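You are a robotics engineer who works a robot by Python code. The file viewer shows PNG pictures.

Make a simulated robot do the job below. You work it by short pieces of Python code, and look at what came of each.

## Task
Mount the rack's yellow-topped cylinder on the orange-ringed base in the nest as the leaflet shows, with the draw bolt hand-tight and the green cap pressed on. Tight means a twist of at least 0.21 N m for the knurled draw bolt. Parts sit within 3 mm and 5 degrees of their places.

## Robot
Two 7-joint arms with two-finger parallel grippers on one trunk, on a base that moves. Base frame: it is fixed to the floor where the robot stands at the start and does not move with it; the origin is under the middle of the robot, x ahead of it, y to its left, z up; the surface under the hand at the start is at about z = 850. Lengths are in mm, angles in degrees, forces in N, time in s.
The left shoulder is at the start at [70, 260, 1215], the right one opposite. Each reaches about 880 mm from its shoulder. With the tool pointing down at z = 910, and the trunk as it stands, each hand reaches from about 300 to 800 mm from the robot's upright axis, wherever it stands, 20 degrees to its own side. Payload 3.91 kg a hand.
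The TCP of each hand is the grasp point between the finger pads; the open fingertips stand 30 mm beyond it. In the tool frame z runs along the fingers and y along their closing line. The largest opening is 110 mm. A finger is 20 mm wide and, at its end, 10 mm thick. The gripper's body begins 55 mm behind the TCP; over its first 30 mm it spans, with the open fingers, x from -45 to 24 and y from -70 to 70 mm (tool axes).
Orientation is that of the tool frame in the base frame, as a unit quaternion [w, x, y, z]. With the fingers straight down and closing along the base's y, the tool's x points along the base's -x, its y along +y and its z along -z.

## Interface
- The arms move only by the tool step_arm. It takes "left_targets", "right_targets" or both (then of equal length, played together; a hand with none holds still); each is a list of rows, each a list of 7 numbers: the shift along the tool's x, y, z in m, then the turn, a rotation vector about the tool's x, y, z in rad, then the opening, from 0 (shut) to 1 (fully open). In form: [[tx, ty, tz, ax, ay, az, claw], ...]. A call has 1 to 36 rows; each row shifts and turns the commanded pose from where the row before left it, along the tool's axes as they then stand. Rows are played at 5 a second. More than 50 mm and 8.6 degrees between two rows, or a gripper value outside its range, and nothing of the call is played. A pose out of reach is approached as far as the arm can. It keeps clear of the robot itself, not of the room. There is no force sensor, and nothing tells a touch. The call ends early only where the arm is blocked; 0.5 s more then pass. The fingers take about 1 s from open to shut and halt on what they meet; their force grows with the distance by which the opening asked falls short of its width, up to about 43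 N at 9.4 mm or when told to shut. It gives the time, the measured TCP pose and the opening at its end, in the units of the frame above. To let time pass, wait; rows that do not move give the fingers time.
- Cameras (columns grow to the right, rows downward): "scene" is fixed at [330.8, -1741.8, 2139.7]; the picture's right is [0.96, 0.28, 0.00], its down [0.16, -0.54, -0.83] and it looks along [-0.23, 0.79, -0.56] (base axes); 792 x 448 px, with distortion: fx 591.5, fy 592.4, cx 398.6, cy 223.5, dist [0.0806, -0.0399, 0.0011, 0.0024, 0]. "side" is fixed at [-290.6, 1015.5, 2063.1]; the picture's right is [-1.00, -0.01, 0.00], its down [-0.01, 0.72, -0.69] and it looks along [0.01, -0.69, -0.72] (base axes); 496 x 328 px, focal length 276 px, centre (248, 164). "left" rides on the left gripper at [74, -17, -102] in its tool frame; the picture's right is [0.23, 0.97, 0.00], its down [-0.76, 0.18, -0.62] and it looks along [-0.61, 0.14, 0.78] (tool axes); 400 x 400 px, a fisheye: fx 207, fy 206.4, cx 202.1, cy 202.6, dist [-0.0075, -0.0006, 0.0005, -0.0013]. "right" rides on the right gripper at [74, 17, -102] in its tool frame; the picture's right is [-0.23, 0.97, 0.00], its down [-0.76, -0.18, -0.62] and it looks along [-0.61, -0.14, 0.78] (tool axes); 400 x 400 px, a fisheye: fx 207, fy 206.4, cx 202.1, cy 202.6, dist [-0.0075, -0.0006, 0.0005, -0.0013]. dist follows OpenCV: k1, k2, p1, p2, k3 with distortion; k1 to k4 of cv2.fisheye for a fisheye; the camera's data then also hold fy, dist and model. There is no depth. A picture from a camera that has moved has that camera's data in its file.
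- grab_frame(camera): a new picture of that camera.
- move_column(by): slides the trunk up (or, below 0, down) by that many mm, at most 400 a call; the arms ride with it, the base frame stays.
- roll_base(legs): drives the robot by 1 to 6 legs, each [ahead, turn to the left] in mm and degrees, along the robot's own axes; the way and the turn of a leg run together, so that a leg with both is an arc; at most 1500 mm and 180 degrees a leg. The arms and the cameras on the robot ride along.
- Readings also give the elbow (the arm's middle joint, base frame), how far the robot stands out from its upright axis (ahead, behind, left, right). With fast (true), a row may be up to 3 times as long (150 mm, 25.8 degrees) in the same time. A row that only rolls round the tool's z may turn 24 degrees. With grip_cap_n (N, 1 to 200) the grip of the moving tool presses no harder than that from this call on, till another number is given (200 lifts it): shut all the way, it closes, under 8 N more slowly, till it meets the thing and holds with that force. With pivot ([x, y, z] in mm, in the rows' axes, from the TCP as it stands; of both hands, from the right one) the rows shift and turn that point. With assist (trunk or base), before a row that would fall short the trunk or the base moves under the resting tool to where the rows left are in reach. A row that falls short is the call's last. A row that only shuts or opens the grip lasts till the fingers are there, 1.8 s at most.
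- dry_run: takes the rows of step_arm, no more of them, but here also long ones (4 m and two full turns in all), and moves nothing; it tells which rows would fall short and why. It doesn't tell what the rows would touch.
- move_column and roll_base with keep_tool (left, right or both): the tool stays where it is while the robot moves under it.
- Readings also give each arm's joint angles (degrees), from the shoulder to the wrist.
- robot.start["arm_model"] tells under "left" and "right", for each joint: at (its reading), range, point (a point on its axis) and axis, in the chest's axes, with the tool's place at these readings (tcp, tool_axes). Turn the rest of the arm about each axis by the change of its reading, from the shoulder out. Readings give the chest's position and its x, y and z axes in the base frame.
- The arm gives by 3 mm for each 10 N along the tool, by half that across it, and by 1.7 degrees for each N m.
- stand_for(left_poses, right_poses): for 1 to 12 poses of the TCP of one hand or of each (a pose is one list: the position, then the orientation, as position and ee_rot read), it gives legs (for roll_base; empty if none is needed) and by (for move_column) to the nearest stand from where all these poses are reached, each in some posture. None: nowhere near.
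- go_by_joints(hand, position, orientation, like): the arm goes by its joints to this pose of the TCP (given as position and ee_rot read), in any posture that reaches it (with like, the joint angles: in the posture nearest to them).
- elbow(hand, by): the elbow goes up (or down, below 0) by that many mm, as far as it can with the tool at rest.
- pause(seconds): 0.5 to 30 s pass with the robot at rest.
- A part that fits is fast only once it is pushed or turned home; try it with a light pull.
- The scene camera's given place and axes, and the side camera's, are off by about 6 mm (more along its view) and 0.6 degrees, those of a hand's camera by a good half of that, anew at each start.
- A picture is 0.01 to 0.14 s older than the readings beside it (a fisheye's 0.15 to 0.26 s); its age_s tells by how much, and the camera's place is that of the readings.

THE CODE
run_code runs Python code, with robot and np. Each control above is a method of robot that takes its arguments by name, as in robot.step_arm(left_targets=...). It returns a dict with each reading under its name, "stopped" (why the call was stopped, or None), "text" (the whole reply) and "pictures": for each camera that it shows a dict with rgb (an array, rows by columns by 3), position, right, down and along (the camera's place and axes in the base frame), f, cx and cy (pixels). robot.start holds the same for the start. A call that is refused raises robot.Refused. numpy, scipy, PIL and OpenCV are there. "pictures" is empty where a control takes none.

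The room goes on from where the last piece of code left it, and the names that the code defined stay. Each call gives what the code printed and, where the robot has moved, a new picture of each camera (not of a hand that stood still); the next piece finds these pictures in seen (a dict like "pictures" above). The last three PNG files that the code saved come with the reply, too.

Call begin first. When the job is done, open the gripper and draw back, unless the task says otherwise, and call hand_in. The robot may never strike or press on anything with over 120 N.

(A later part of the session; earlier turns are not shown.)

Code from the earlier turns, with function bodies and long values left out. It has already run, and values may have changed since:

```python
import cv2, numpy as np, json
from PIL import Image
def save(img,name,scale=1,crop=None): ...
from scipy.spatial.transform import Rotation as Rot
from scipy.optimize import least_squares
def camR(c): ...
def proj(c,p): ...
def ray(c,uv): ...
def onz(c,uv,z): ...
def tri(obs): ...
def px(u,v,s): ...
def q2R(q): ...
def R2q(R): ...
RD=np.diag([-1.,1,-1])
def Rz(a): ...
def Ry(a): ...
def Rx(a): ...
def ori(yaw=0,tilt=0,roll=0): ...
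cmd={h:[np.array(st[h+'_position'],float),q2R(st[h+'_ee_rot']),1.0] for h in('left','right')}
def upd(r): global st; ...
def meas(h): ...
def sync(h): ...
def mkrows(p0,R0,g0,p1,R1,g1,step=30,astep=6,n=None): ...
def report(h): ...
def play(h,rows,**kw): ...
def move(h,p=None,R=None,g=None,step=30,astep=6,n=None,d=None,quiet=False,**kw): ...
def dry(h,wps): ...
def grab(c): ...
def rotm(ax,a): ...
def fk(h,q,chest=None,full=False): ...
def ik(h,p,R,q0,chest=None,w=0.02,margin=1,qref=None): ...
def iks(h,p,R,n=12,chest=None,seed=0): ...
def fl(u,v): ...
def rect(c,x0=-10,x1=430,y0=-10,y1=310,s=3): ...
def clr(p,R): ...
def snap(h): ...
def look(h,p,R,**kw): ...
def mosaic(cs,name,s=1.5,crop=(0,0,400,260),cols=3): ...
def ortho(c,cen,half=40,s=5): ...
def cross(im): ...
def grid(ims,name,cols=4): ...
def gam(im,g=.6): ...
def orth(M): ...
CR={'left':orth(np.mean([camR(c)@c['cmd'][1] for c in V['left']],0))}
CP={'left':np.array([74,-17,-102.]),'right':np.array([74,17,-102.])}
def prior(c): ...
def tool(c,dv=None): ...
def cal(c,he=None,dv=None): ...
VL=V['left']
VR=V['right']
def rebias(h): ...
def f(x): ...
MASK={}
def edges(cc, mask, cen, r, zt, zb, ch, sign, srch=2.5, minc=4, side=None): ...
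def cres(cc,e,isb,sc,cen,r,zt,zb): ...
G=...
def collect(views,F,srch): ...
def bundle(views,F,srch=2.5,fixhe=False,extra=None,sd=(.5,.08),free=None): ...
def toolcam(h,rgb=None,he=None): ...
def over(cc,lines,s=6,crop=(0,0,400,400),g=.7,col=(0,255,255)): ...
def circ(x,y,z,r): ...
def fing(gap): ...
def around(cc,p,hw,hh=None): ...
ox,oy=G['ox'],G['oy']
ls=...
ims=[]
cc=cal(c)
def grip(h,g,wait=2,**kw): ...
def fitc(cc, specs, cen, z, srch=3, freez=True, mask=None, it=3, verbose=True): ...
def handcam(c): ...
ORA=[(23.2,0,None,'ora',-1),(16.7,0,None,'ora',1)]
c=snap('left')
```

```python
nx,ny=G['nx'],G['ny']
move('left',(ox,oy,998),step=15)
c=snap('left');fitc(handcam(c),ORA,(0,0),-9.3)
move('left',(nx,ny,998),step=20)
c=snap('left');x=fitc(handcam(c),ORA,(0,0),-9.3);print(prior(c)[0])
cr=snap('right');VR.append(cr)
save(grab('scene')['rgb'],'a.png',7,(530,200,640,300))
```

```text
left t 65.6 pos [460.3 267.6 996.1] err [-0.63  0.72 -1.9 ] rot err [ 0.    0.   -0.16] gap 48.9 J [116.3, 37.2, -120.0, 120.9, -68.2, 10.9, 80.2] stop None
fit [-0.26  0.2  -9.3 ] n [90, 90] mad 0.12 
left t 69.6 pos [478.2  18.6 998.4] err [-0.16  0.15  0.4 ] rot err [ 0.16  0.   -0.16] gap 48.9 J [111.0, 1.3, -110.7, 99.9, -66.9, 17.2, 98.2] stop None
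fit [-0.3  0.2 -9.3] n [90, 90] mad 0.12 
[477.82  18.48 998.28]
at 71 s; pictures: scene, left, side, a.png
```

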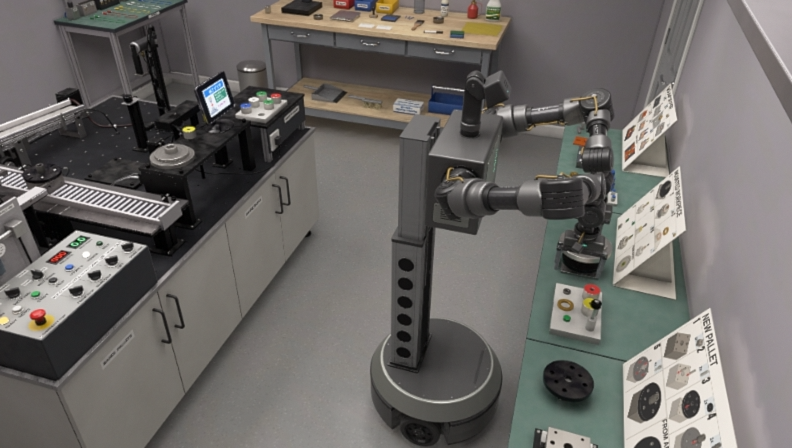

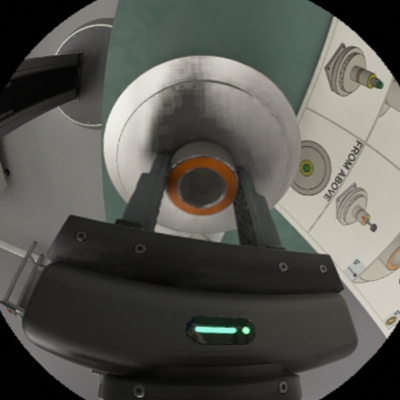

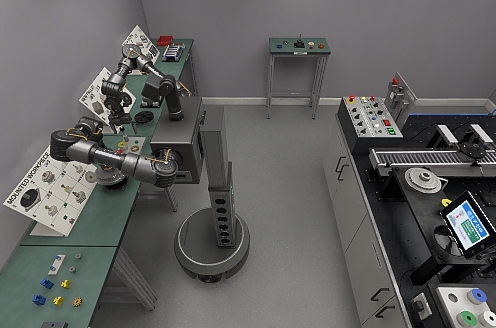

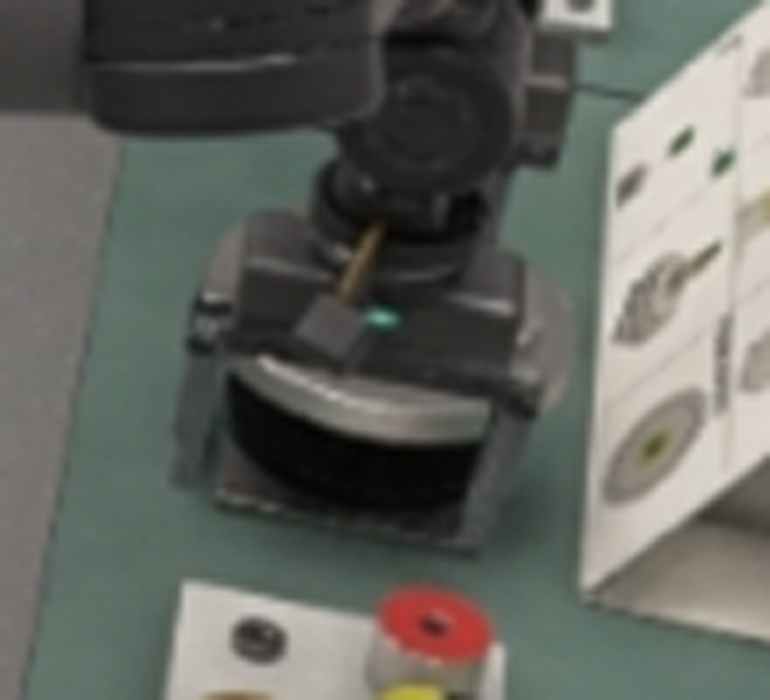

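```python
def lower(h,zs,specs,z0,cen=(0,0),step=3,lagmax=2.5,slipmax=1.2,freez=True):
    out=[]
    for z in zs:
        p=cmd[h][0].copy();p[2]=z
        move(h,p,step=step,quiet=True);c=snap(h)
        Rt=orth(camR(c)).T@CR[h];pt=c['position']-Rt@CP[h];e=(pt+c['tcp'])/2-cmd[h][0]
        x=fitc(handcam(c),specs,cen,z0,verbose=False,freez=freez) if specs else np.array([*cen,z0])
        print(f'z {z:.1f} err',e,'rot',np.degrees(Rot.from_matrix(Rt@cmd[h][1].T).as_rotvec()),'in hand',x,'gap',c['gap']);out.append(c)
        if e[2]>lagmax or np.linalg.norm(x-np.array([*cen,z0]))>slipmax: print('contact');break
    return out
move('left',(nx,ny-.2,984),step=6)
cs=lower('left',[980,977,974,971,968,964,960,956,952,950,948,946,944],ORA,-9.3,(-.3,.2))
```

```text
left t 71.8 pos [478.   18.3 983.9] err [-0.36  0.05 -0.1 ] rot err [ 0.16  0.   -0.16] gap 48.9 J [109.4, 0.9, -111.4, 99.5, -66.4, 15.7, 98.1] stop None
z 980.0 err [-1.65 -0.32 -0.14] rot [ 0.38 -0.05 -0.04] in hand [-0.27  0.19 -9.33] gap 48.9
z 977.0 err [-1.15 -0.45 -0.45] rot [ 0.34 -0.09  0.05] in hand [-0.26  0.19 -9.35] gap 48.9
z 974.0 err [-0.86 -0.18 -0.4 ] rot [ 0.24 -0.02  0.05] in hand [-0.26  0.21 -9.35] gap 48.9
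z 971.0 err [-1.61 -0.47 -0.21] rot [ 0.21  0.15 -0.02] in hand [-0.23  0.2  -9.39] gap 48.9
z 968.0 err [-1.34 -0.56 -1.12] rot [0.09 0.06 0.04] in hand [-0.29  0.18 -9.3 ] gap 48.9
z 964.0 err [-0.46 -0.1  -0.41] rot [ 0.18 -0.01 -0.  ] in hand [-0.29  0.19 -9.32] gap 48.9
z 960.0 err [-1.21 -0.22  0.15] rot [ 0.32 -0.07 -0.01] in hand [-0.26  0.19 -9.33] gap 48.9
z 956.0 err [-0.99 -0.85  0.58] rot [ 0.18  0.01 -0.11] in hand [-0.16  0.22 -9.48] gap 48.9
z 952.0 err [-0.86  0.59  0.6 ] rot [ 0.33 -0.07 -0.01] in hand [-0.25  0.2  -9.35] gap 48.9
z 950.0 err [-1.02 -0.24  2.04] rot [ 0.24  0.05 -0.02] in hand [-0.25  0.19 -9.38] gap 48.9
z 948.0 err [-1.2  -0.15  4.03] rot [0.33 0.07 0.04] in hand [-0.32  0.2  -9.38] gap 48.9
contact
at 86 s; pictures: scene, left, side
```

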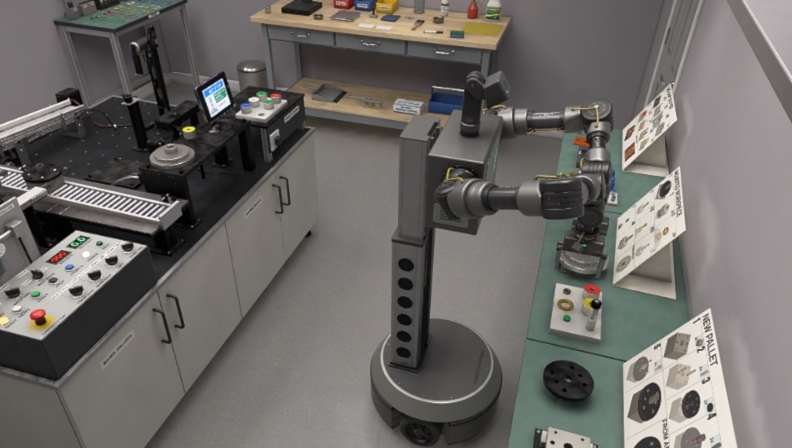

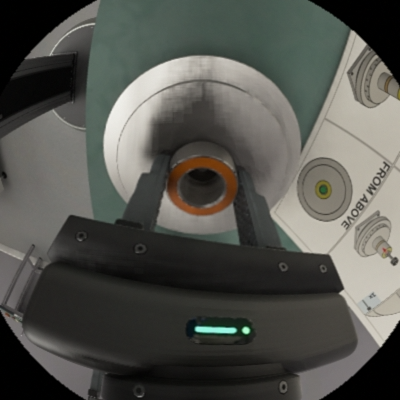

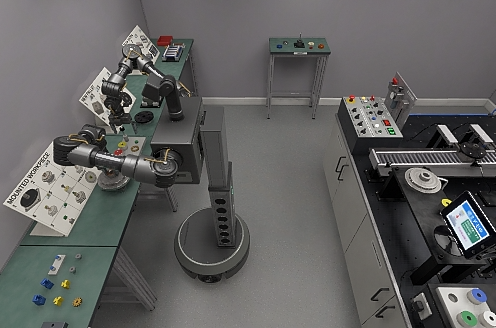

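```python
move('left',d=(0,0,3),step=3)
grip('left',75/110)
c=snap('left');fitc(handcam(c),ORA,(0,0),-9.3);print(prior(c)[0])
move('left',(nx,ny,1000),step=15,g=75/110)
grip('left',1)
V2=[]
V2.append(look('left',(nx,ny,1000),ori(-90)))
V2.append(look('left',(nx,ny+150,1010),ori(-90,0)))
V2.append(look('left',(nx-10,ny+200,960),Rx(-35)@ori(-90,0)))
for c in V2: fitc(cal(c),ORA,(nx,ny),943,mask=MASK['left'],freez=False)
fitc(cal(V2[0]),ORA,(nx,ny),943,mask=MASK['left'])
ls=[circ(nx,ny,942.7,24.5),circ(nx,ny,903,86),circ(nx,ny,884,86),circ(nx,ny,881.7,66),circ(nx,ny,871,66)]
cc=cal(V2[-1]);cr=around(cc,(nx,ny,900),85,65)
Image.fromarray(np.vstack([over(cc,ls,6,cr),over(cc,[],6,cr)])).save('a.png')
```

```text
left t 86.2 pos [476.7  18.8 951.5] err [-1.66  0.55  0.5 ] rot err [ 0.32  0.   -0.  ] gap 48.9 J [106.6, 0.2, -113.6, 98.9, -64.6, 12.8, 98.0] stop None
left t 88.0 pos [477.4  17.4 950.7] err [-0.96 -0.85 -0.3 ] rot err [-0.24 -0.08 -0.08] gap 74.8 J [106.2, 0.6, -113.6, 98.9, -64.3, 12.4, 97.7] stop None
fit [ 0.13  0.46 -8.56] n [90, 90] mad 0.12 
[477.66  18.27 951.13]
left t 89.8 pos [ 476.8   18.8 1000. ] err [-1.56  0.35  0.  ] rot err [-0.16 -0.16 -0.08] gap 74.8 J [111.5, 1.6, -111.1, 100.3, -65.9, 17.4, 98.4] stop None
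left t 90.7 pos [477.   18.7 999.7] err [-1.36  0.25 -0.3 ] rot err [-0.24 -0.08 -0.08] gap 109.8 J [111.5, 1.5, -111.2, 100.2, -65.9, 17.4, 98.4] stop None
left t 91.0 pos [477.   18.7 999.7] err [-1.36  0.25 -0.3 ] rot err [-0.24 -0.08 -0.08] gap 109.8 J [111.5, 1.5, -111.2, 100.2, -65.9, 17.4, 98.4] stop None
left t 93.3 pos [ 478.1  170.5 1007.3] err [-0.26  2.05 -2.7 ] rot err [-0.24 -0.08 -0.08] gap 109.8 J [114.7, 23.2, -115.3, 114.5, -66.9, 14.4, 89.2] stop None
left t 95.7 pos [469.2 218.2 958.8] err [ 0.84 -0.25 -1.2 ] rot err [ 0.1  -0.07 -0.23] gap 109.8 J [100.1, 53.1, -113.4, 116.1, -42.2, 14.9, 65.2] stop None
fit [478.13  18.3  943.  ] n [90, 80] mad 0.11 dr -0.09
Traceback (most recent call last):
  File "code24", line 11, in <module>
    for c in V2: fitc(cal(c),ORA,(nx,ny),943,mask=MASK['left'],freez=False)
                 ~~~~^^^^^^^^^^^^^^^^^^^^^^^^^^^^^^^^^^^^^^^^^^^^^^^^^^^^^^
  File "code21", line 12, in fitc
    s=least_squares(f,x,loss='cauchy',f_scale=.3);x=s.x.copy();dr=x[2]-z
  File "code21", line 11, in f
    return np.concatenate([cres(cc,*e,y[:2],s[0]+(0 if freez else y[2]-z),zz+s[1],None if s[2] is None else zz+s[2]) for s,e in ob if len(e[0])])
           ~~~~~~~~~~~~~~^^^^^^^^^^^^^^^^^^^^^^^^^^^^^^^^^^^^^^^^^^^^^^^^^^^^^^^^^^^^^^^^^^^^^^^^^^^^^^^^^^^^^^^^^^^^^^^^^^^^^^^^^^^^^^^^^^^^^^^^
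ValueError: need at least one array to concatenate
at 96 s; pictures: scene, left, side
```

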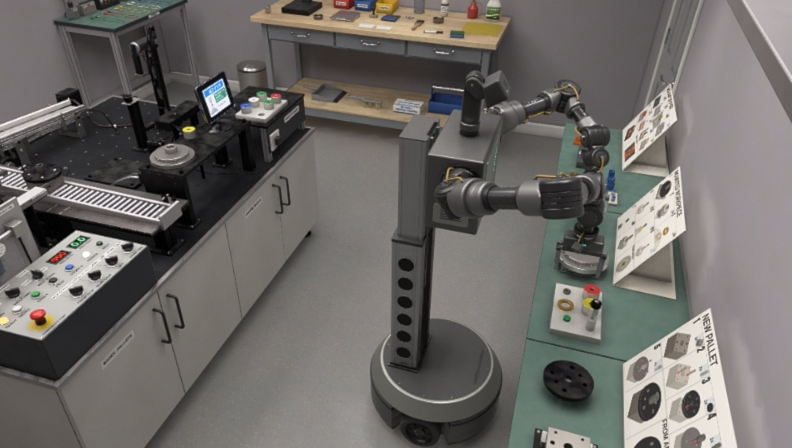

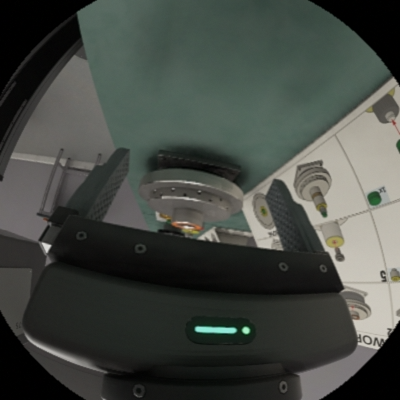

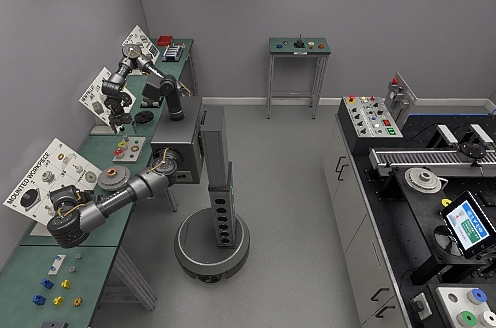

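```python
ls=[circ(nx,ny,942.7,24.5),circ(nx,ny,903,86),circ(nx,ny,884,86),circ(nx,ny,881.7,66),circ(nx,ny,871,66)]
cc=cal(V2[-1]);cr=around(cc,(nx,ny,900),70,45)
Image.fromarray(np.vstack([over(cc,ls,8,cr),over(cc,[],8,cr)])).save('a.png')
# table height from the seam between benches and from the rack's foot
for i,ks in((0,None),):
    pass
def ncc_z(c1,c2,cen,zs,half=30):
    out=[]
    for z in zs:
        a=ortho(cal(c1),(*cen,z),half,2).astype(float).mean(2);b=ortho(cal(c2),(*cen,z),half,2).astype(float).mean(2)
        a=a-cv2.GaussianBlur(a,(0,0),8);b=b-cv2.GaussianBlur(b,(0,0),8)
        out.append((a*b).sum()/np.sqrt((a*a).sum()*(b*b).sum()))
    return zs[int(np.argmax(out))],round(max(out),2)
zs=np.arange(835,865,.5)
for a,b,cen in((VL[5],VL[6],(470,395)),(VL[7],VL[8],(470,395)),(VL[6],VL[7],(430,395)),(VR[1],VR[4],(440,-385)),(VR[1],VR[2],(480,-385)),(VR[0],VR[3],(480,-385))):
    print(ncc_z(a,b,cen,zs))
```

```text
(np.float64(849.5), np.float64(0.71))
(np.float64(848.5), np.float64(0.87))
(np.float64(852.0), np.float64(0.49))
(np.float64(849.0), np.float64(0.62))
(np.float64(861.0), np.float64(0.15))
(np.float64(855.5), np.float64(0.2))
at 96 s; pictures: a.png
```

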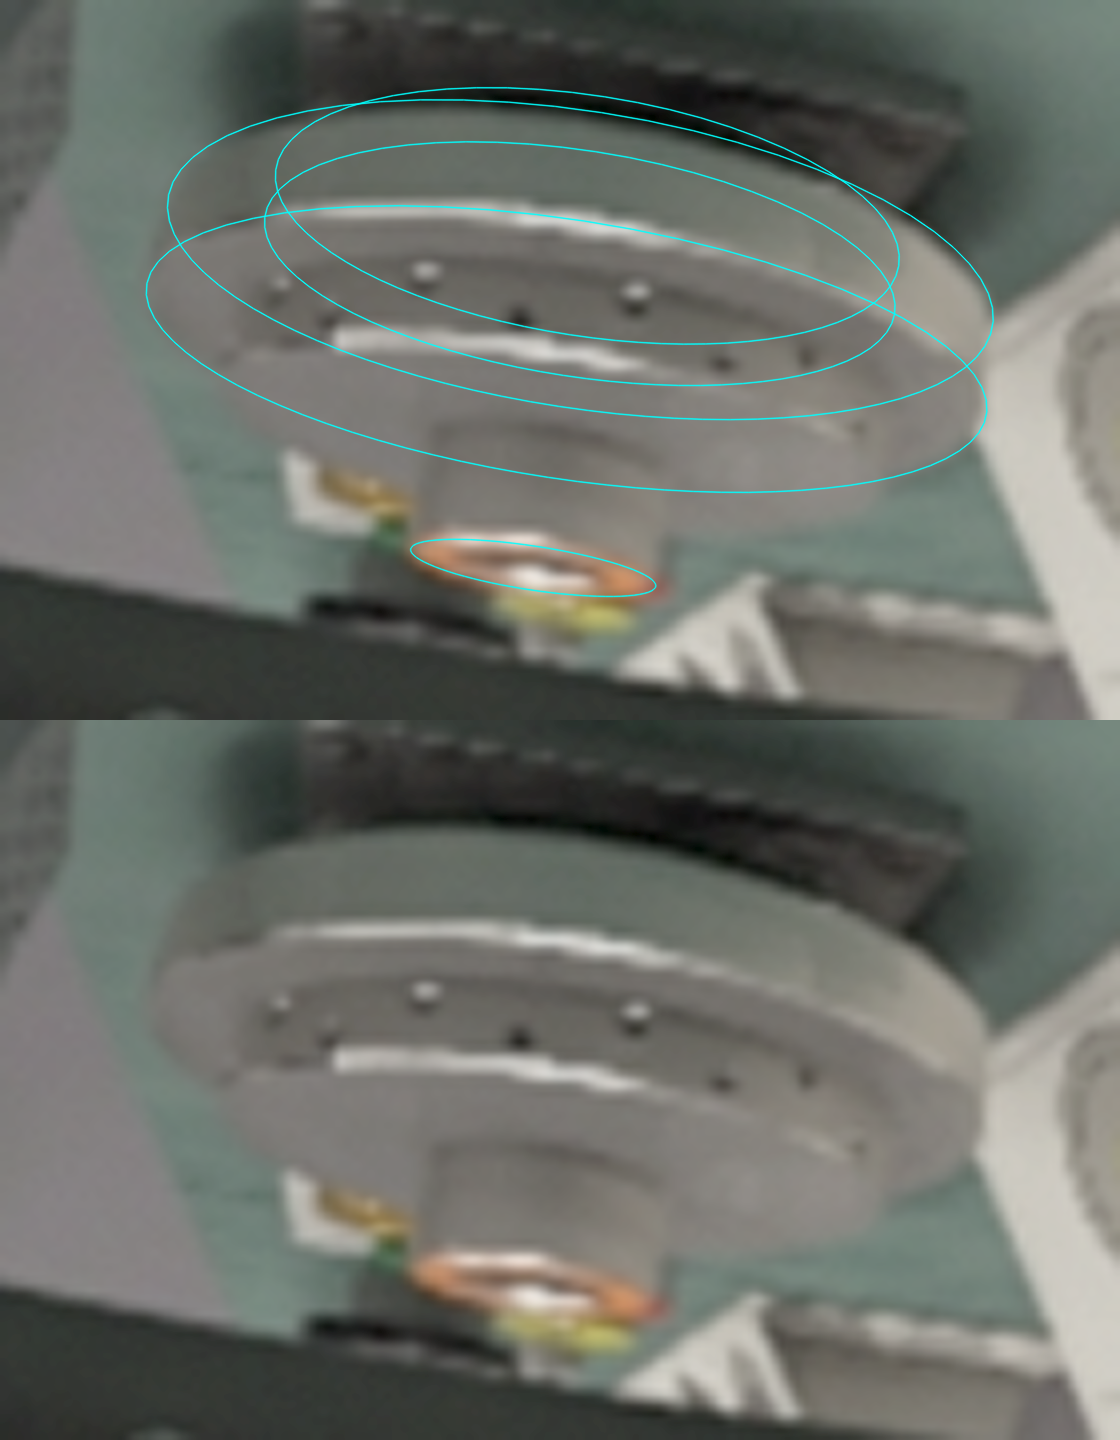

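```python
ims=[]
for c in(VR[3],VR[4],VR[1],VL[7],VL[4],VR[5]):
    cc=cal(c);cr=around(cc,(nx,ny,885),46)
    ims.append(over(cc,[circ(nx,ny,884,15),circ(nx,ny,912,15),circ(nx,ny,884,65)],5,cr,g=.45))
grid(ims,'a.png',3)
zs=np.arange(870,895,.5)
def ncc2(c1,c2,zs):
    out=[]
    for z in zs:
        a=ortho(cal(c1),(nx,ny,z),66,2).astype(float).mean(2);b=ortho(cal(c2),(nx,ny,z),66,2).astype(float).mean(2)
        yy,xx=np.mgrid[:264,:264];rr=np.hypot(xx-132,yy-132)/2;m=(rr>38)&(rr<56)
        a=np.log(a+8);b=np.log(b+8)
        a=(cv2.GaussianBlur(a,(0,0),1.5)-cv2.GaussianBlur(a,(0,0),5))[m];b=(cv2.GaussianBlur(b,(0,0),1.5)-cv2.GaussianBlur(b,(0,0),5))[m]
        out.append((a*b).sum()/np.sqrt((a*a).sum()*(b*b).sum()))
    return float(zs[int(np.argmax(out))]),round(float(max(out)),2)
for a,b in((VL[1],VL[2]),(VL[1],VL[3]),(VR[6],VR[8]),(VR[7],VL[2]),(VR[6],VL[1])): print(ncc2(a,b,zs))
```

```text
(894.5, 0.24)
(883.0, 0.18)
(882.5, 0.17)
(885.5, 0.14)
(883.5, 0.23)
at 96 s; pictures: a.png
```

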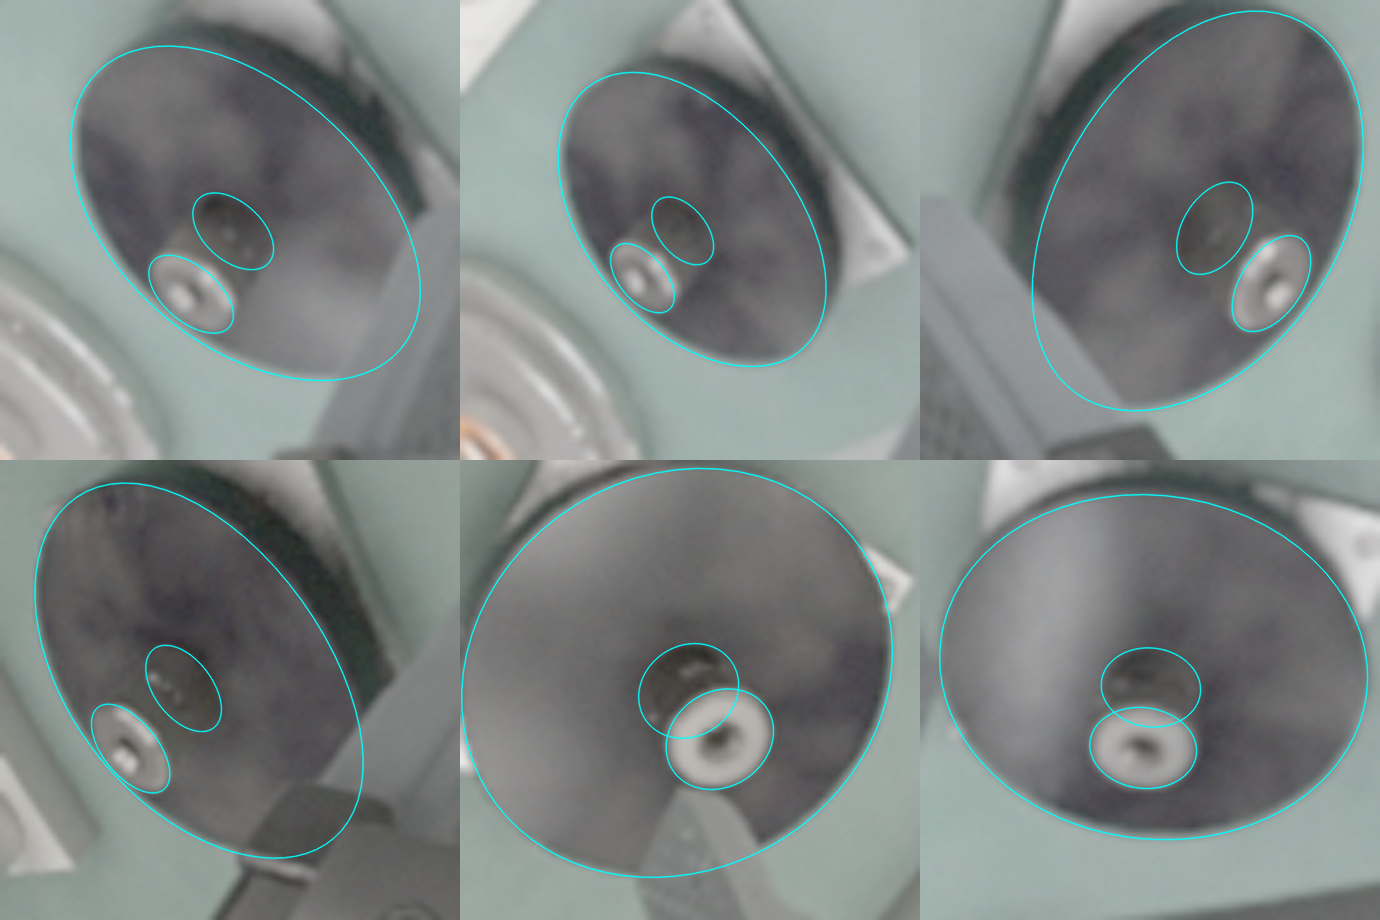

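```python
bx,by=G['bx'],G['by']
look('right',(bx,by,1000),ori(30),astep=8)
look('right',(bx,by,950),ori(15),astep=8)
def zsearch(cs,cen,zs,half=10):
    out=[]
    for z in zs:
        ims=[]
        for c in cs:
            a=ortho(cal(c),(*cen,z),half,3).astype(float)[...,0];a=a-a.mean();ims.append(a/np.sqrt((a*a).sum()))
        out.append((np.mean(ims,0)**2).sum())
    return float(zs[int(np.argmax(out))]),round(float(max(out)),3)
grid([ortho(cal(VR[i]),(478,-238,876),125,2.2) for i in(1,2,3,4,10,11)],'a.png',3)
```

```text
right t 98.1 pos [ 442.8 -236.3  999.1] err [ 1.03  0.12 -0.9 ] rot err [-0.2   0.3  -0.09] gap 109.9 J [116.5, 33.5, -118.4, 124.3, -67.3, 11.2, 147.7] stop None
right t 99.6 pos [ 443.7 -236.1  949. ] err [ 1.93  0.32 -1.  ] rot err [-0.13  0.1  -0.3 ] gap 109.9 J [109.4, 33.0, -119.6, 123.0, -66.0, 3.8, 161.8] stop None
at 100 s; pictures: scene, right, side, a.png
```

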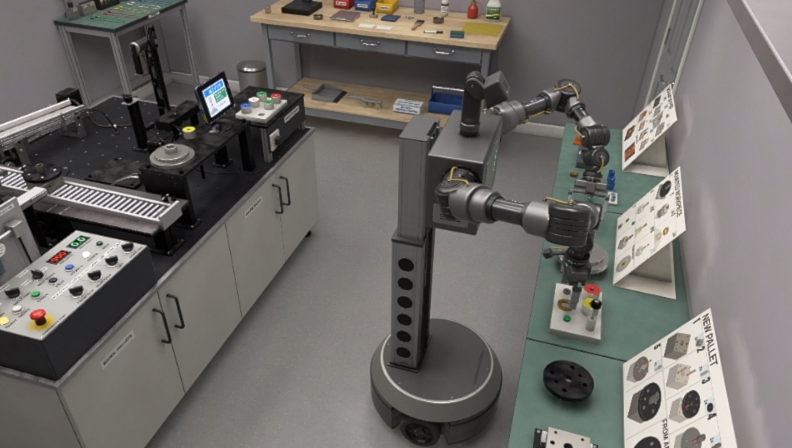

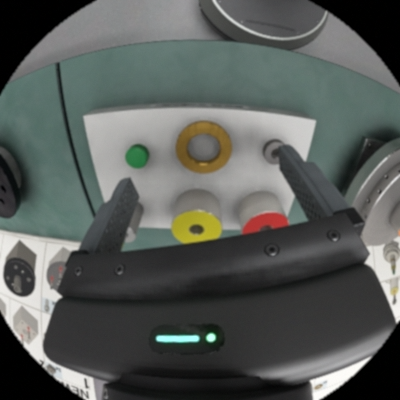

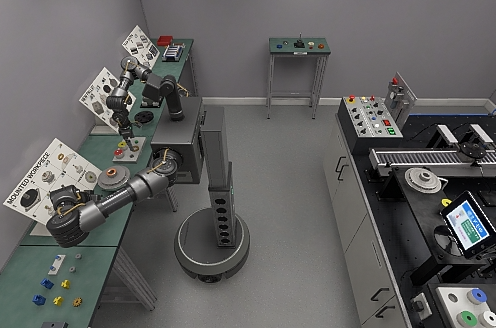

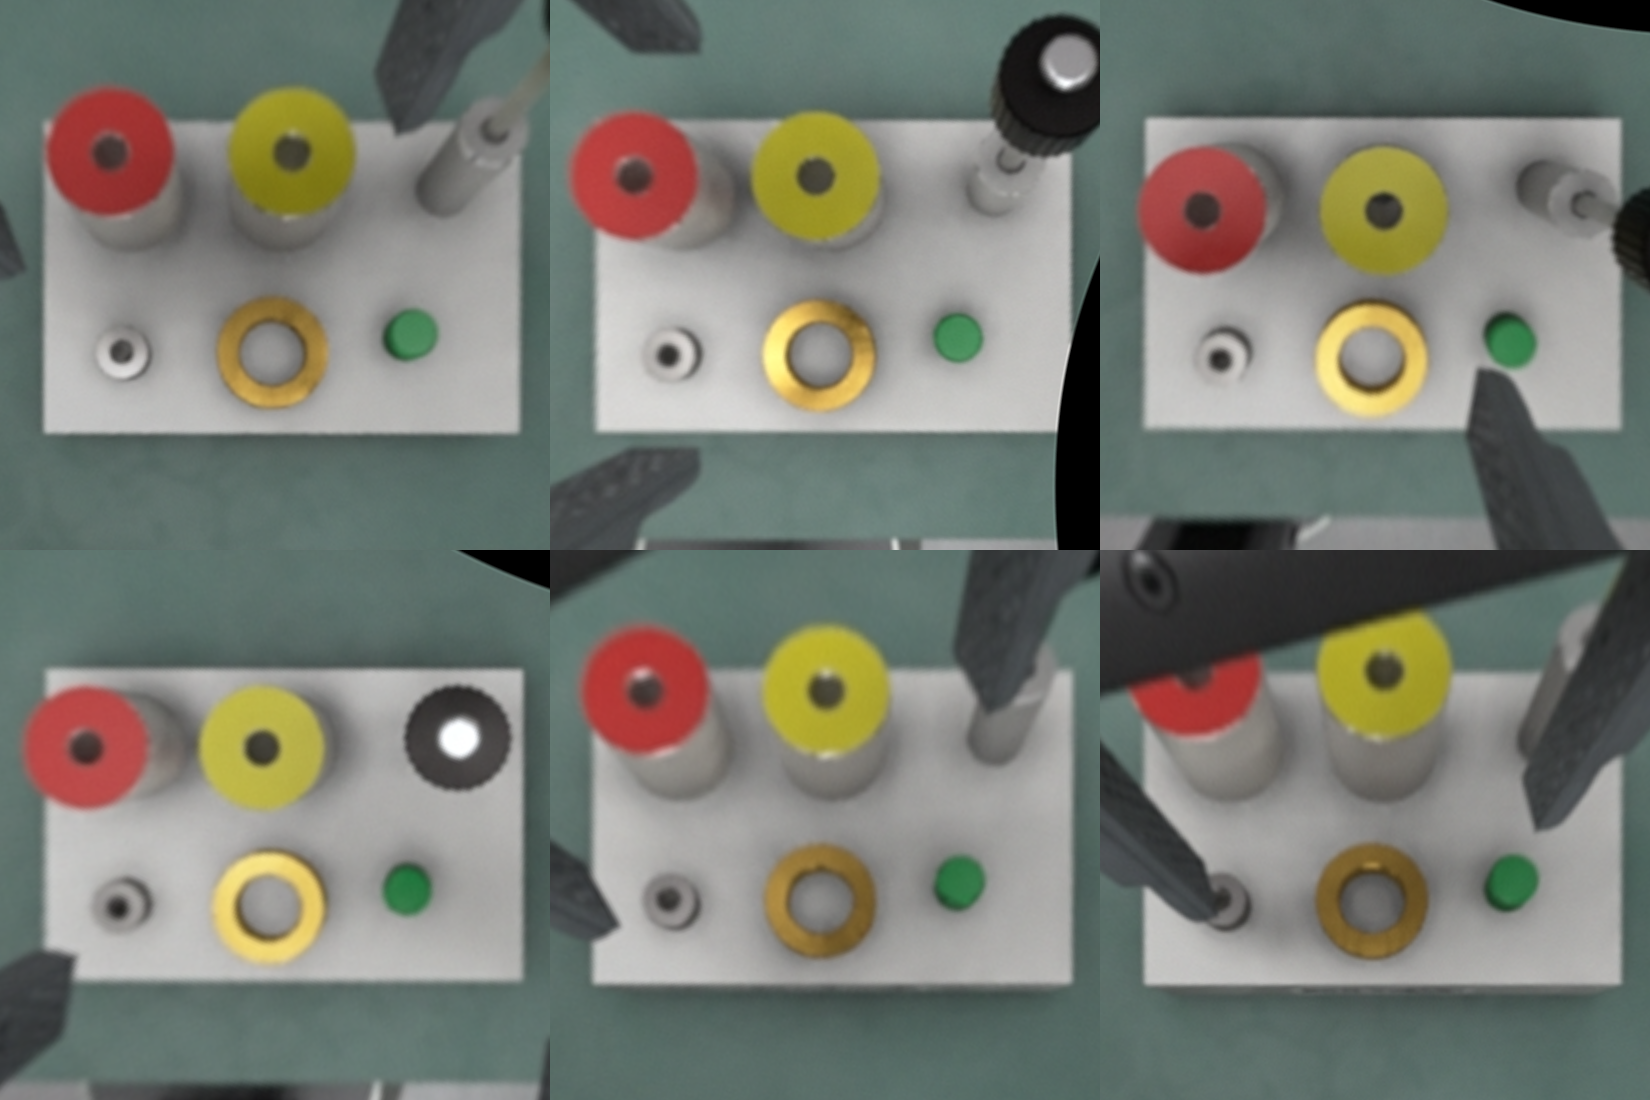

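```python
cmd['right'][0]=cmd['right'][0]+np.array([.7,0,-.3])
move('right',(bx,by,1000),g=64/110)
move('right',R=ori(100),astep=8);move('right',R=ori(175),astep=8)
move('right',(bx,by,945),step=20)
BR=[(24.4,0,-7,'ora',-1)]
def inhand(h,specs,cen,z,**kw):
    c=snap(h);x=fitc(handcam(c),specs,cen,z,**kw);p,R=prior(c);w=p+R@RD@x;print('   tool',p,'world',w);return c,x
c,x=inhand('right',BR,(0,0),882-945,freez=False)
move('right',(bx,by,920),step=10)
c,x=inhand('right',BR,(0,0),882-920,freez=False)
move('right',(bx,by,908),step=6)
c,x=inhand('right',BR,(0,0),882-908,freez=False)
Image.fromarray(over(handcam(c),[circ(*x,24.4),circ(*x,15.2),circ(*x[:2],x[2]-8,24.4)],6,(110,100,310,250),g=.9)).save('a.png')
```

```text
right t 100.9 pos [ 442.3 -237.5 1000.6] err [ 0.53 -1.08  0.6 ] rot err [-0.23 -0.03 -0.18] gap 63.6 J [116.2, 34.0, -117.4, 124.9, -68.1, 10.8, 163.0] stop None
right t 103.6 pos [ 441.7 -235.9  999.7] err [-0.07  0.52 -0.3 ] rot err [-0.16 -0.01  0.14] gap 63.6 J [117.5, 33.3, -119.7, 124.9, -65.9, 11.0, 77.9] stop None
right t 105.9 pos [ 442.7 -236.2 1000.3] err [0.93 0.22 0.3 ] rot err [-0.22  0.12 -0.16] gap 63.6 J [118.3, 32.6, -121.5, 124.7, -64.4, 11.1, 3.0] stop None
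right t 107.0 pos [ 441.6 -236.7  944.2] err [-0.17 -0.28 -0.8 ] rot err [-0.1   0.23 -0.27] gap 63.6 J [111.6, 31.5, -124.4, 123.3, -61.6, 3.6, 2.3] stop None
fit [ -0.6    0.02 -63.  ] n [90] mad 0.15 dr -0.14
   tool [ 441.37 -236.72  944.67] world [ 441.81 -236.88  881.67]
right t 108.5 pos [ 441.7 -235.9  920. ] err [-0.07  0.52  0.  ] rot err [-0.11  0.12 -0.16] gap 63.6 J [108.1, 31.1, -125.2, 121.8, -60.6, 0.5, 1.2] stop None
fit [  0.41   0.11 -38.  ] n [90] mad 0.24 dr -0.13
   tool [ 441.91 -236.58  919.8 ] world [ 441.44 -236.76  881.8 ]
right t 109.8 pos [ 443.2 -235.   907.6] err [ 1.43  1.42 -0.4 ] rot err [-0.22  0.24 -0.39] gap 63.6 J [106.5, 31.0, -125.5, 121.0, -60.1, -0.9, 0.7] stop None
fit [  0.05   0.2  -26.  ] n [90] mad 0.19 dr -0.17
   tool [ 442.5  -235.95  907.88] world [ 442.38 -236.21  881.88]
at 110 s; pictures: scene, right, side, a.png
```

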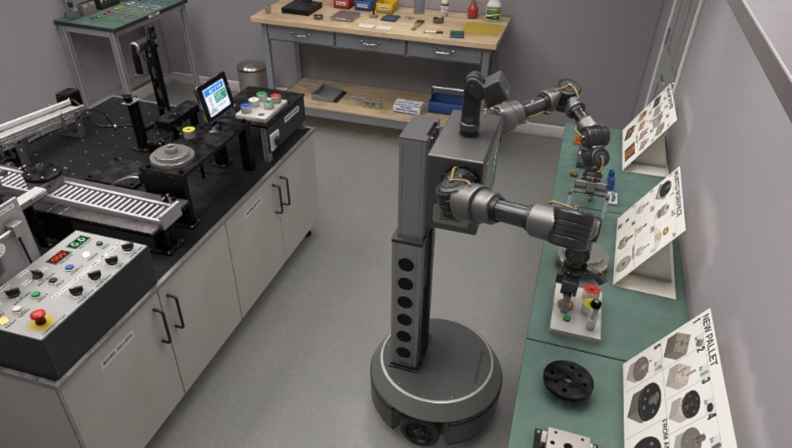

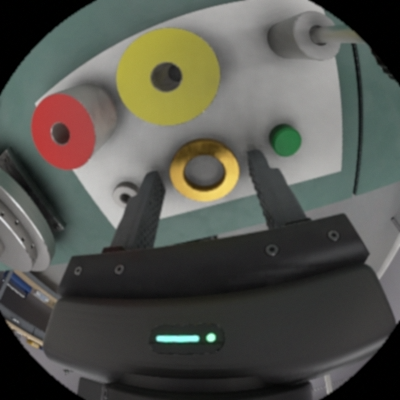

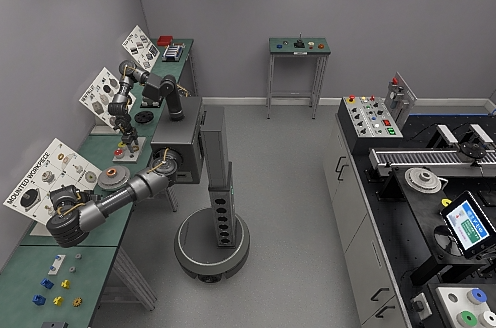

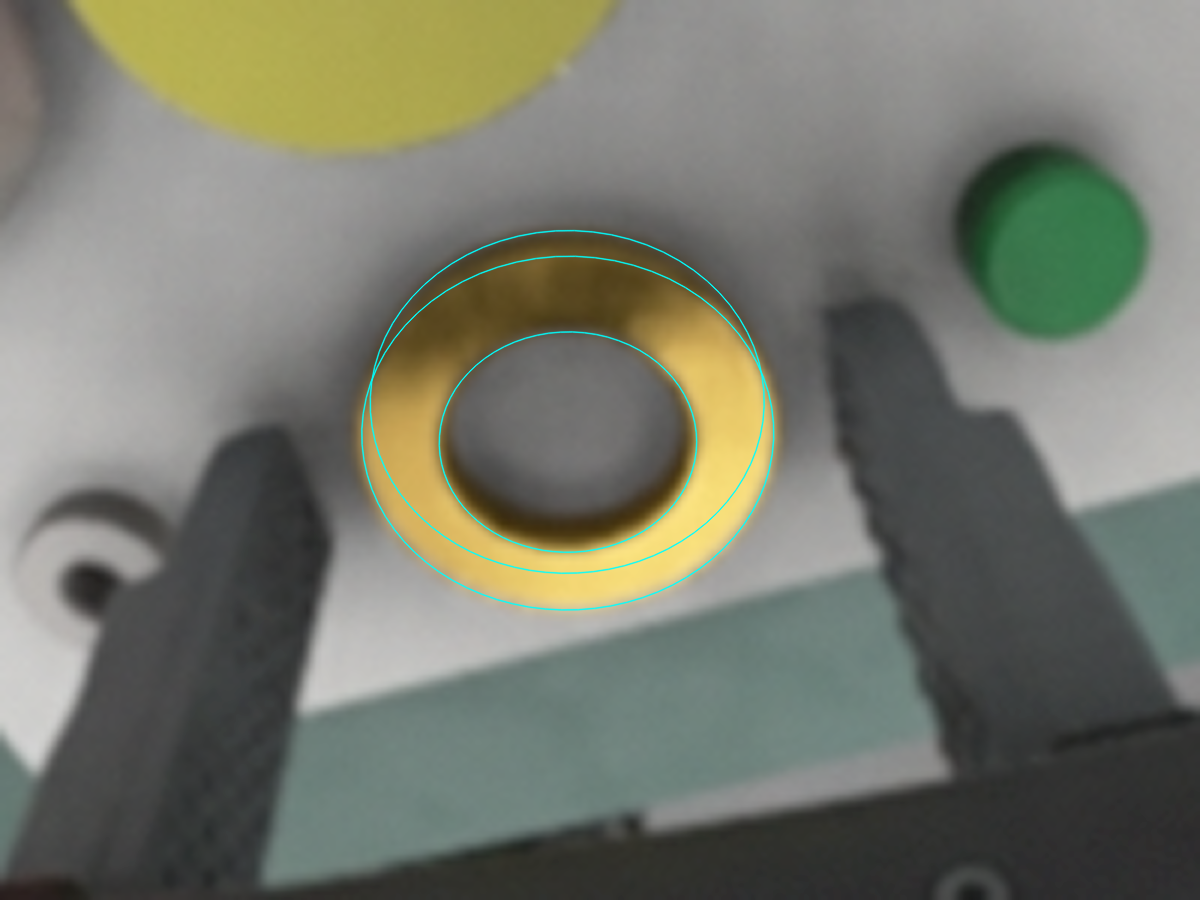

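```python
YE=[(24.3,0,None,'yel',-1),(7.3,0,None,'yel',1)]
def tohand(h,w):
    p,R,_=cmd[h];return RD@R.T@(np.array(w)-p)
for z in(907,906,905,904,903):
    move('right',(bx,by,z),quiet=True);c=snap('right')
    t=tohand('right',(G['yx'],G['yy'],G['yz']))
    x=fitc(handcam(c),YE,t[:2],t[2],verbose=False);t2=tohand('right',(bx,by,882));x2=fitc(handcam(c),BR,t2[:2],t2[2],verbose=False,freez=False)
    print(z,c['tcp'],'yellow',x,x-t,'ring',x2-t2)
    if (x-t)[2]<-1.2: break
```

```text
907 [ 441.8 -236.8  907. ] yellow [-72.46  -1.54   2.34] [-0.5  -0.49  0.49] ring [-0.69 -0.11  0.  ]
906 [ 442.3 -236.2  905.1] yellow [-72.31  -1.48   3.55] [-0.35 -0.43  0.7 ] ring [-0.5  -0.12  0.  ]
905 [ 442.6 -236.1  904.9] yellow [-72.05  -1.41   3.69] [-0.08 -0.36 -0.16] ring [-0.75  0.07  0.  ]
904 [ 441.2 -236.8  904. ] yellow [-71.83  -1.31   4.96] [ 0.14 -0.26  0.11] ring [-0.45  0.14  0.  ]
903 [ 441.6 -236.9  903.5] yellow [-71.66  -1.25   5.28] [ 0.3  -0.2  -0.57] ring [-0.6   0.23  0.  ]
at 115 s; pictures: scene, right, side
```

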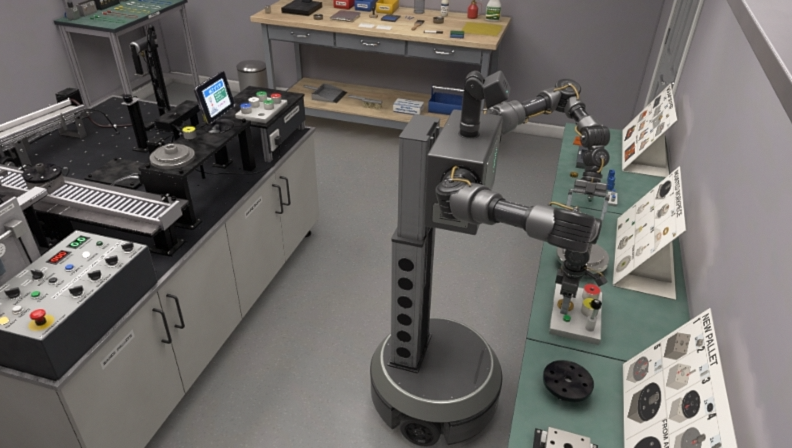

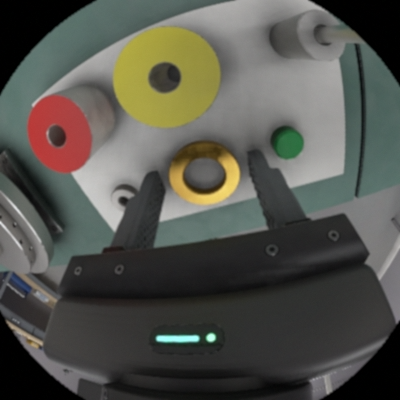

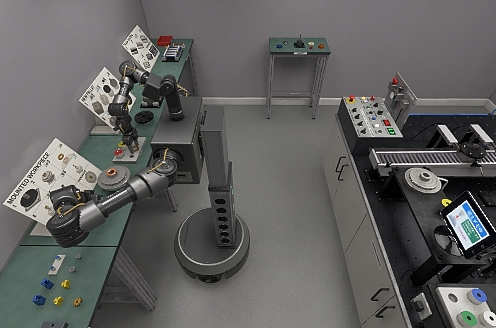

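```python
move('right',(bx,by,905))
grip('right',0,grip_cap_n=25)
BR=[(24.3,0,-7.5,'ora',-1)]
c,x=inhand('right',BR,(0,0),-23,freez=False)
move('right',(bx,by,920),step=5)
c,x=inhand('right',BR,(0,0),-23,freez=False)
move('right',(bx,by,1010),step=25)
c,x=inhand('right',BR,(0,0),-23,freez=False)
Image.fromarray(over(handcam(c),[circ(*x,24.4),circ(*x,15.2),circ(*x[:2],x[2]-8,24.4)],6,(110,100,310,250),g=.9)).save('a.png')
```

```text
right t 115.4 pos [ 440.7 -237.1  904.2] err [-1.07 -0.68 -0.8 ] rot err [-0.11  0.    0.3 ] gap 63.7 J [106.0, 31.1, -125.5, 121.0, -60.0, -1.5, 0.0] stop None
right t 116.5 pos [ 441.2 -236.9  904.2] err [-0.57 -0.48 -0.8 ] rot err [-0.11  0.12  0.3 ] gap 49.2 J [106.0, 31.0, -125.5, 120.9, -60.0, -1.3, 0.0] stop None
fit [ -0.14  -0.22 -23.  ] n [90] mad 0.25 dr 0.00
   tool [ 441.79 -236.68  905.16] world [ 441.91 -236.51  882.16]
right t 118.0 pos [ 441.  -235.7  919.7] err [-0.77  0.72 -0.3 ] rot err [-0.11  0.12  0.3 ] gap 49.2 J [108.4, 31.0, -125.6, 122.0, -60.2, 0.5, 0.9] stop None
fit [ -0.29  -0.14 -23.  ] n [90] mad 0.19 dr 0.34
   tool [ 441.37 -236.16  919.84] world [ 441.64 -236.1   896.84]
right t 119.8 pos [ 442.1 -236.8 1011.4] err [ 0.33 -0.38  1.4 ] rot err [-0.11  0.12  0.3 ] gap 49.2 J [120.2, 32.8, -121.3, 124.9, -64.7, 13.0, 2.9] stop None
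fit [ -0.02  -0.26 -23.  ] n [90] mad 0.13 dr 0.38
   tool [ 441.95 -236.71 1010.75] world [ 441.96 -236.49  987.75]
at 120 s; pictures: scene, right, side, a.png
```

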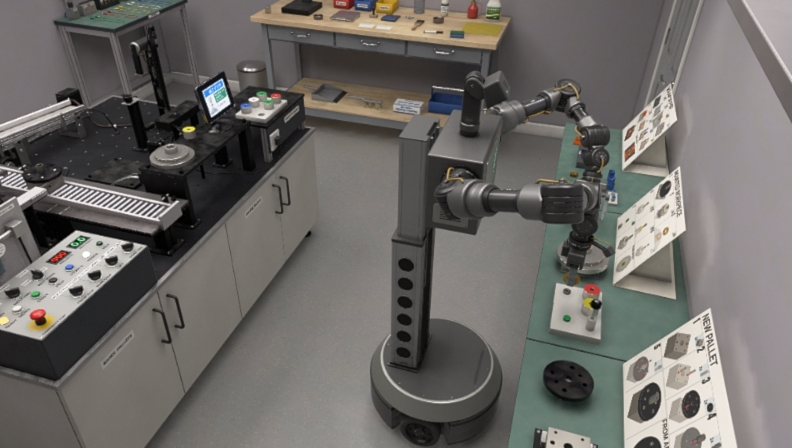

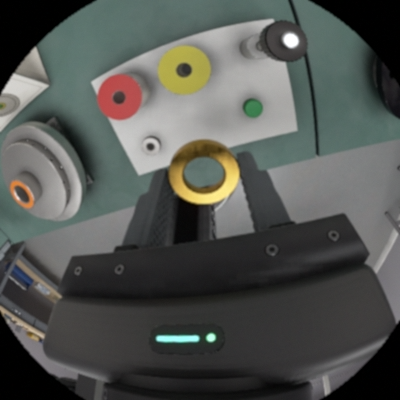

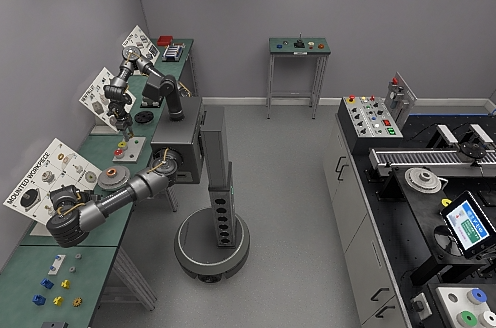

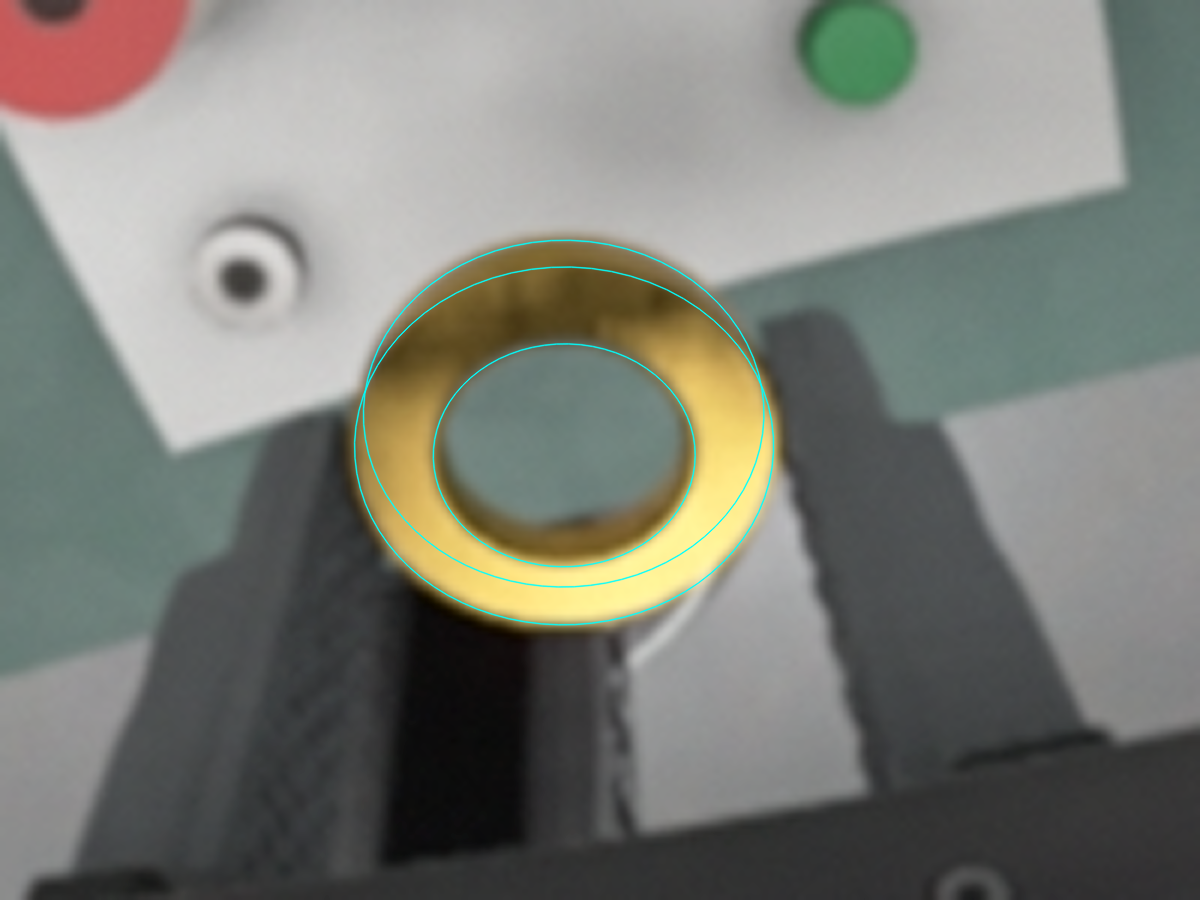

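```python
RS=Rx(-62)@ori(-90)
dry('left',[((465,160,1015),RS)])
move('left',(465,160,1015),RS)
move('right',(nx,-100,1015),ori(130),astep=8)
move('right',(nx,ny,1005),ori(90),astep=8)
c,x=inhand('right',BR,(0,0),-23,freez=False)
cl=snap('left')
def side(cl,lines,p,hw=45,hh=35,s=12,g=.8):
    cc=cal(cl);return over(cc,lines,s,around(cc,p,hw,hh),g=g)[::-1,::-1]
t=tohand('right',(nx,ny,942.7))
Image.fromarray(over(handcam(c),[circ(*x,24.4),circ(*t,23.2),circ(*t,16.7)],6,(110,90,310,240),g=.9)).save('a.png')
Image.fromarray(side(cl,[circ(nx,ny,942.7,24.5),circ(nx,ny,982,24.5),circ(nx,ny,974,24.5)],(nx,ny,960))).save('b.png')
```

```text
every row is in reach
left t 121.9 pos [ 462.8  161.2 1015.3] err [-2.2  1.2  0.3] rot err [-0.05  0.07 -0.04] gap 109.8 J [90.5, 57.9, -106.1, 117.1, -20.6, 24.2, 67.6] stop None
right t 123.6 pos [ 479.9  -98.  1015. ] err [1.54 2.   0.  ] rot err [ 0.06 -0.15  0.35] gap 49.2 J [115.0, 12.9, -113.4, 109.2, -65.5, 17.2, 54.7] stop None
right t 125.2 pos [ 478.7   19.3 1005.5] err [0.34 0.85 0.5 ] rot err [-0.08 -0.24 -0.16] gap 49.2 J [109.8, -3.6, -107.3, 93.4, -70.4, 18.4, 97.3] stop None
fit [ -0.49  -0.21 -23.  ] n [77] mad 0.15 dr 0.13
   tool [ 478.61   18.46 1004.99] world [478.87  17.96 981.99]
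at 126 s; pictures: scene, right, left, side, a.png, b.png
```

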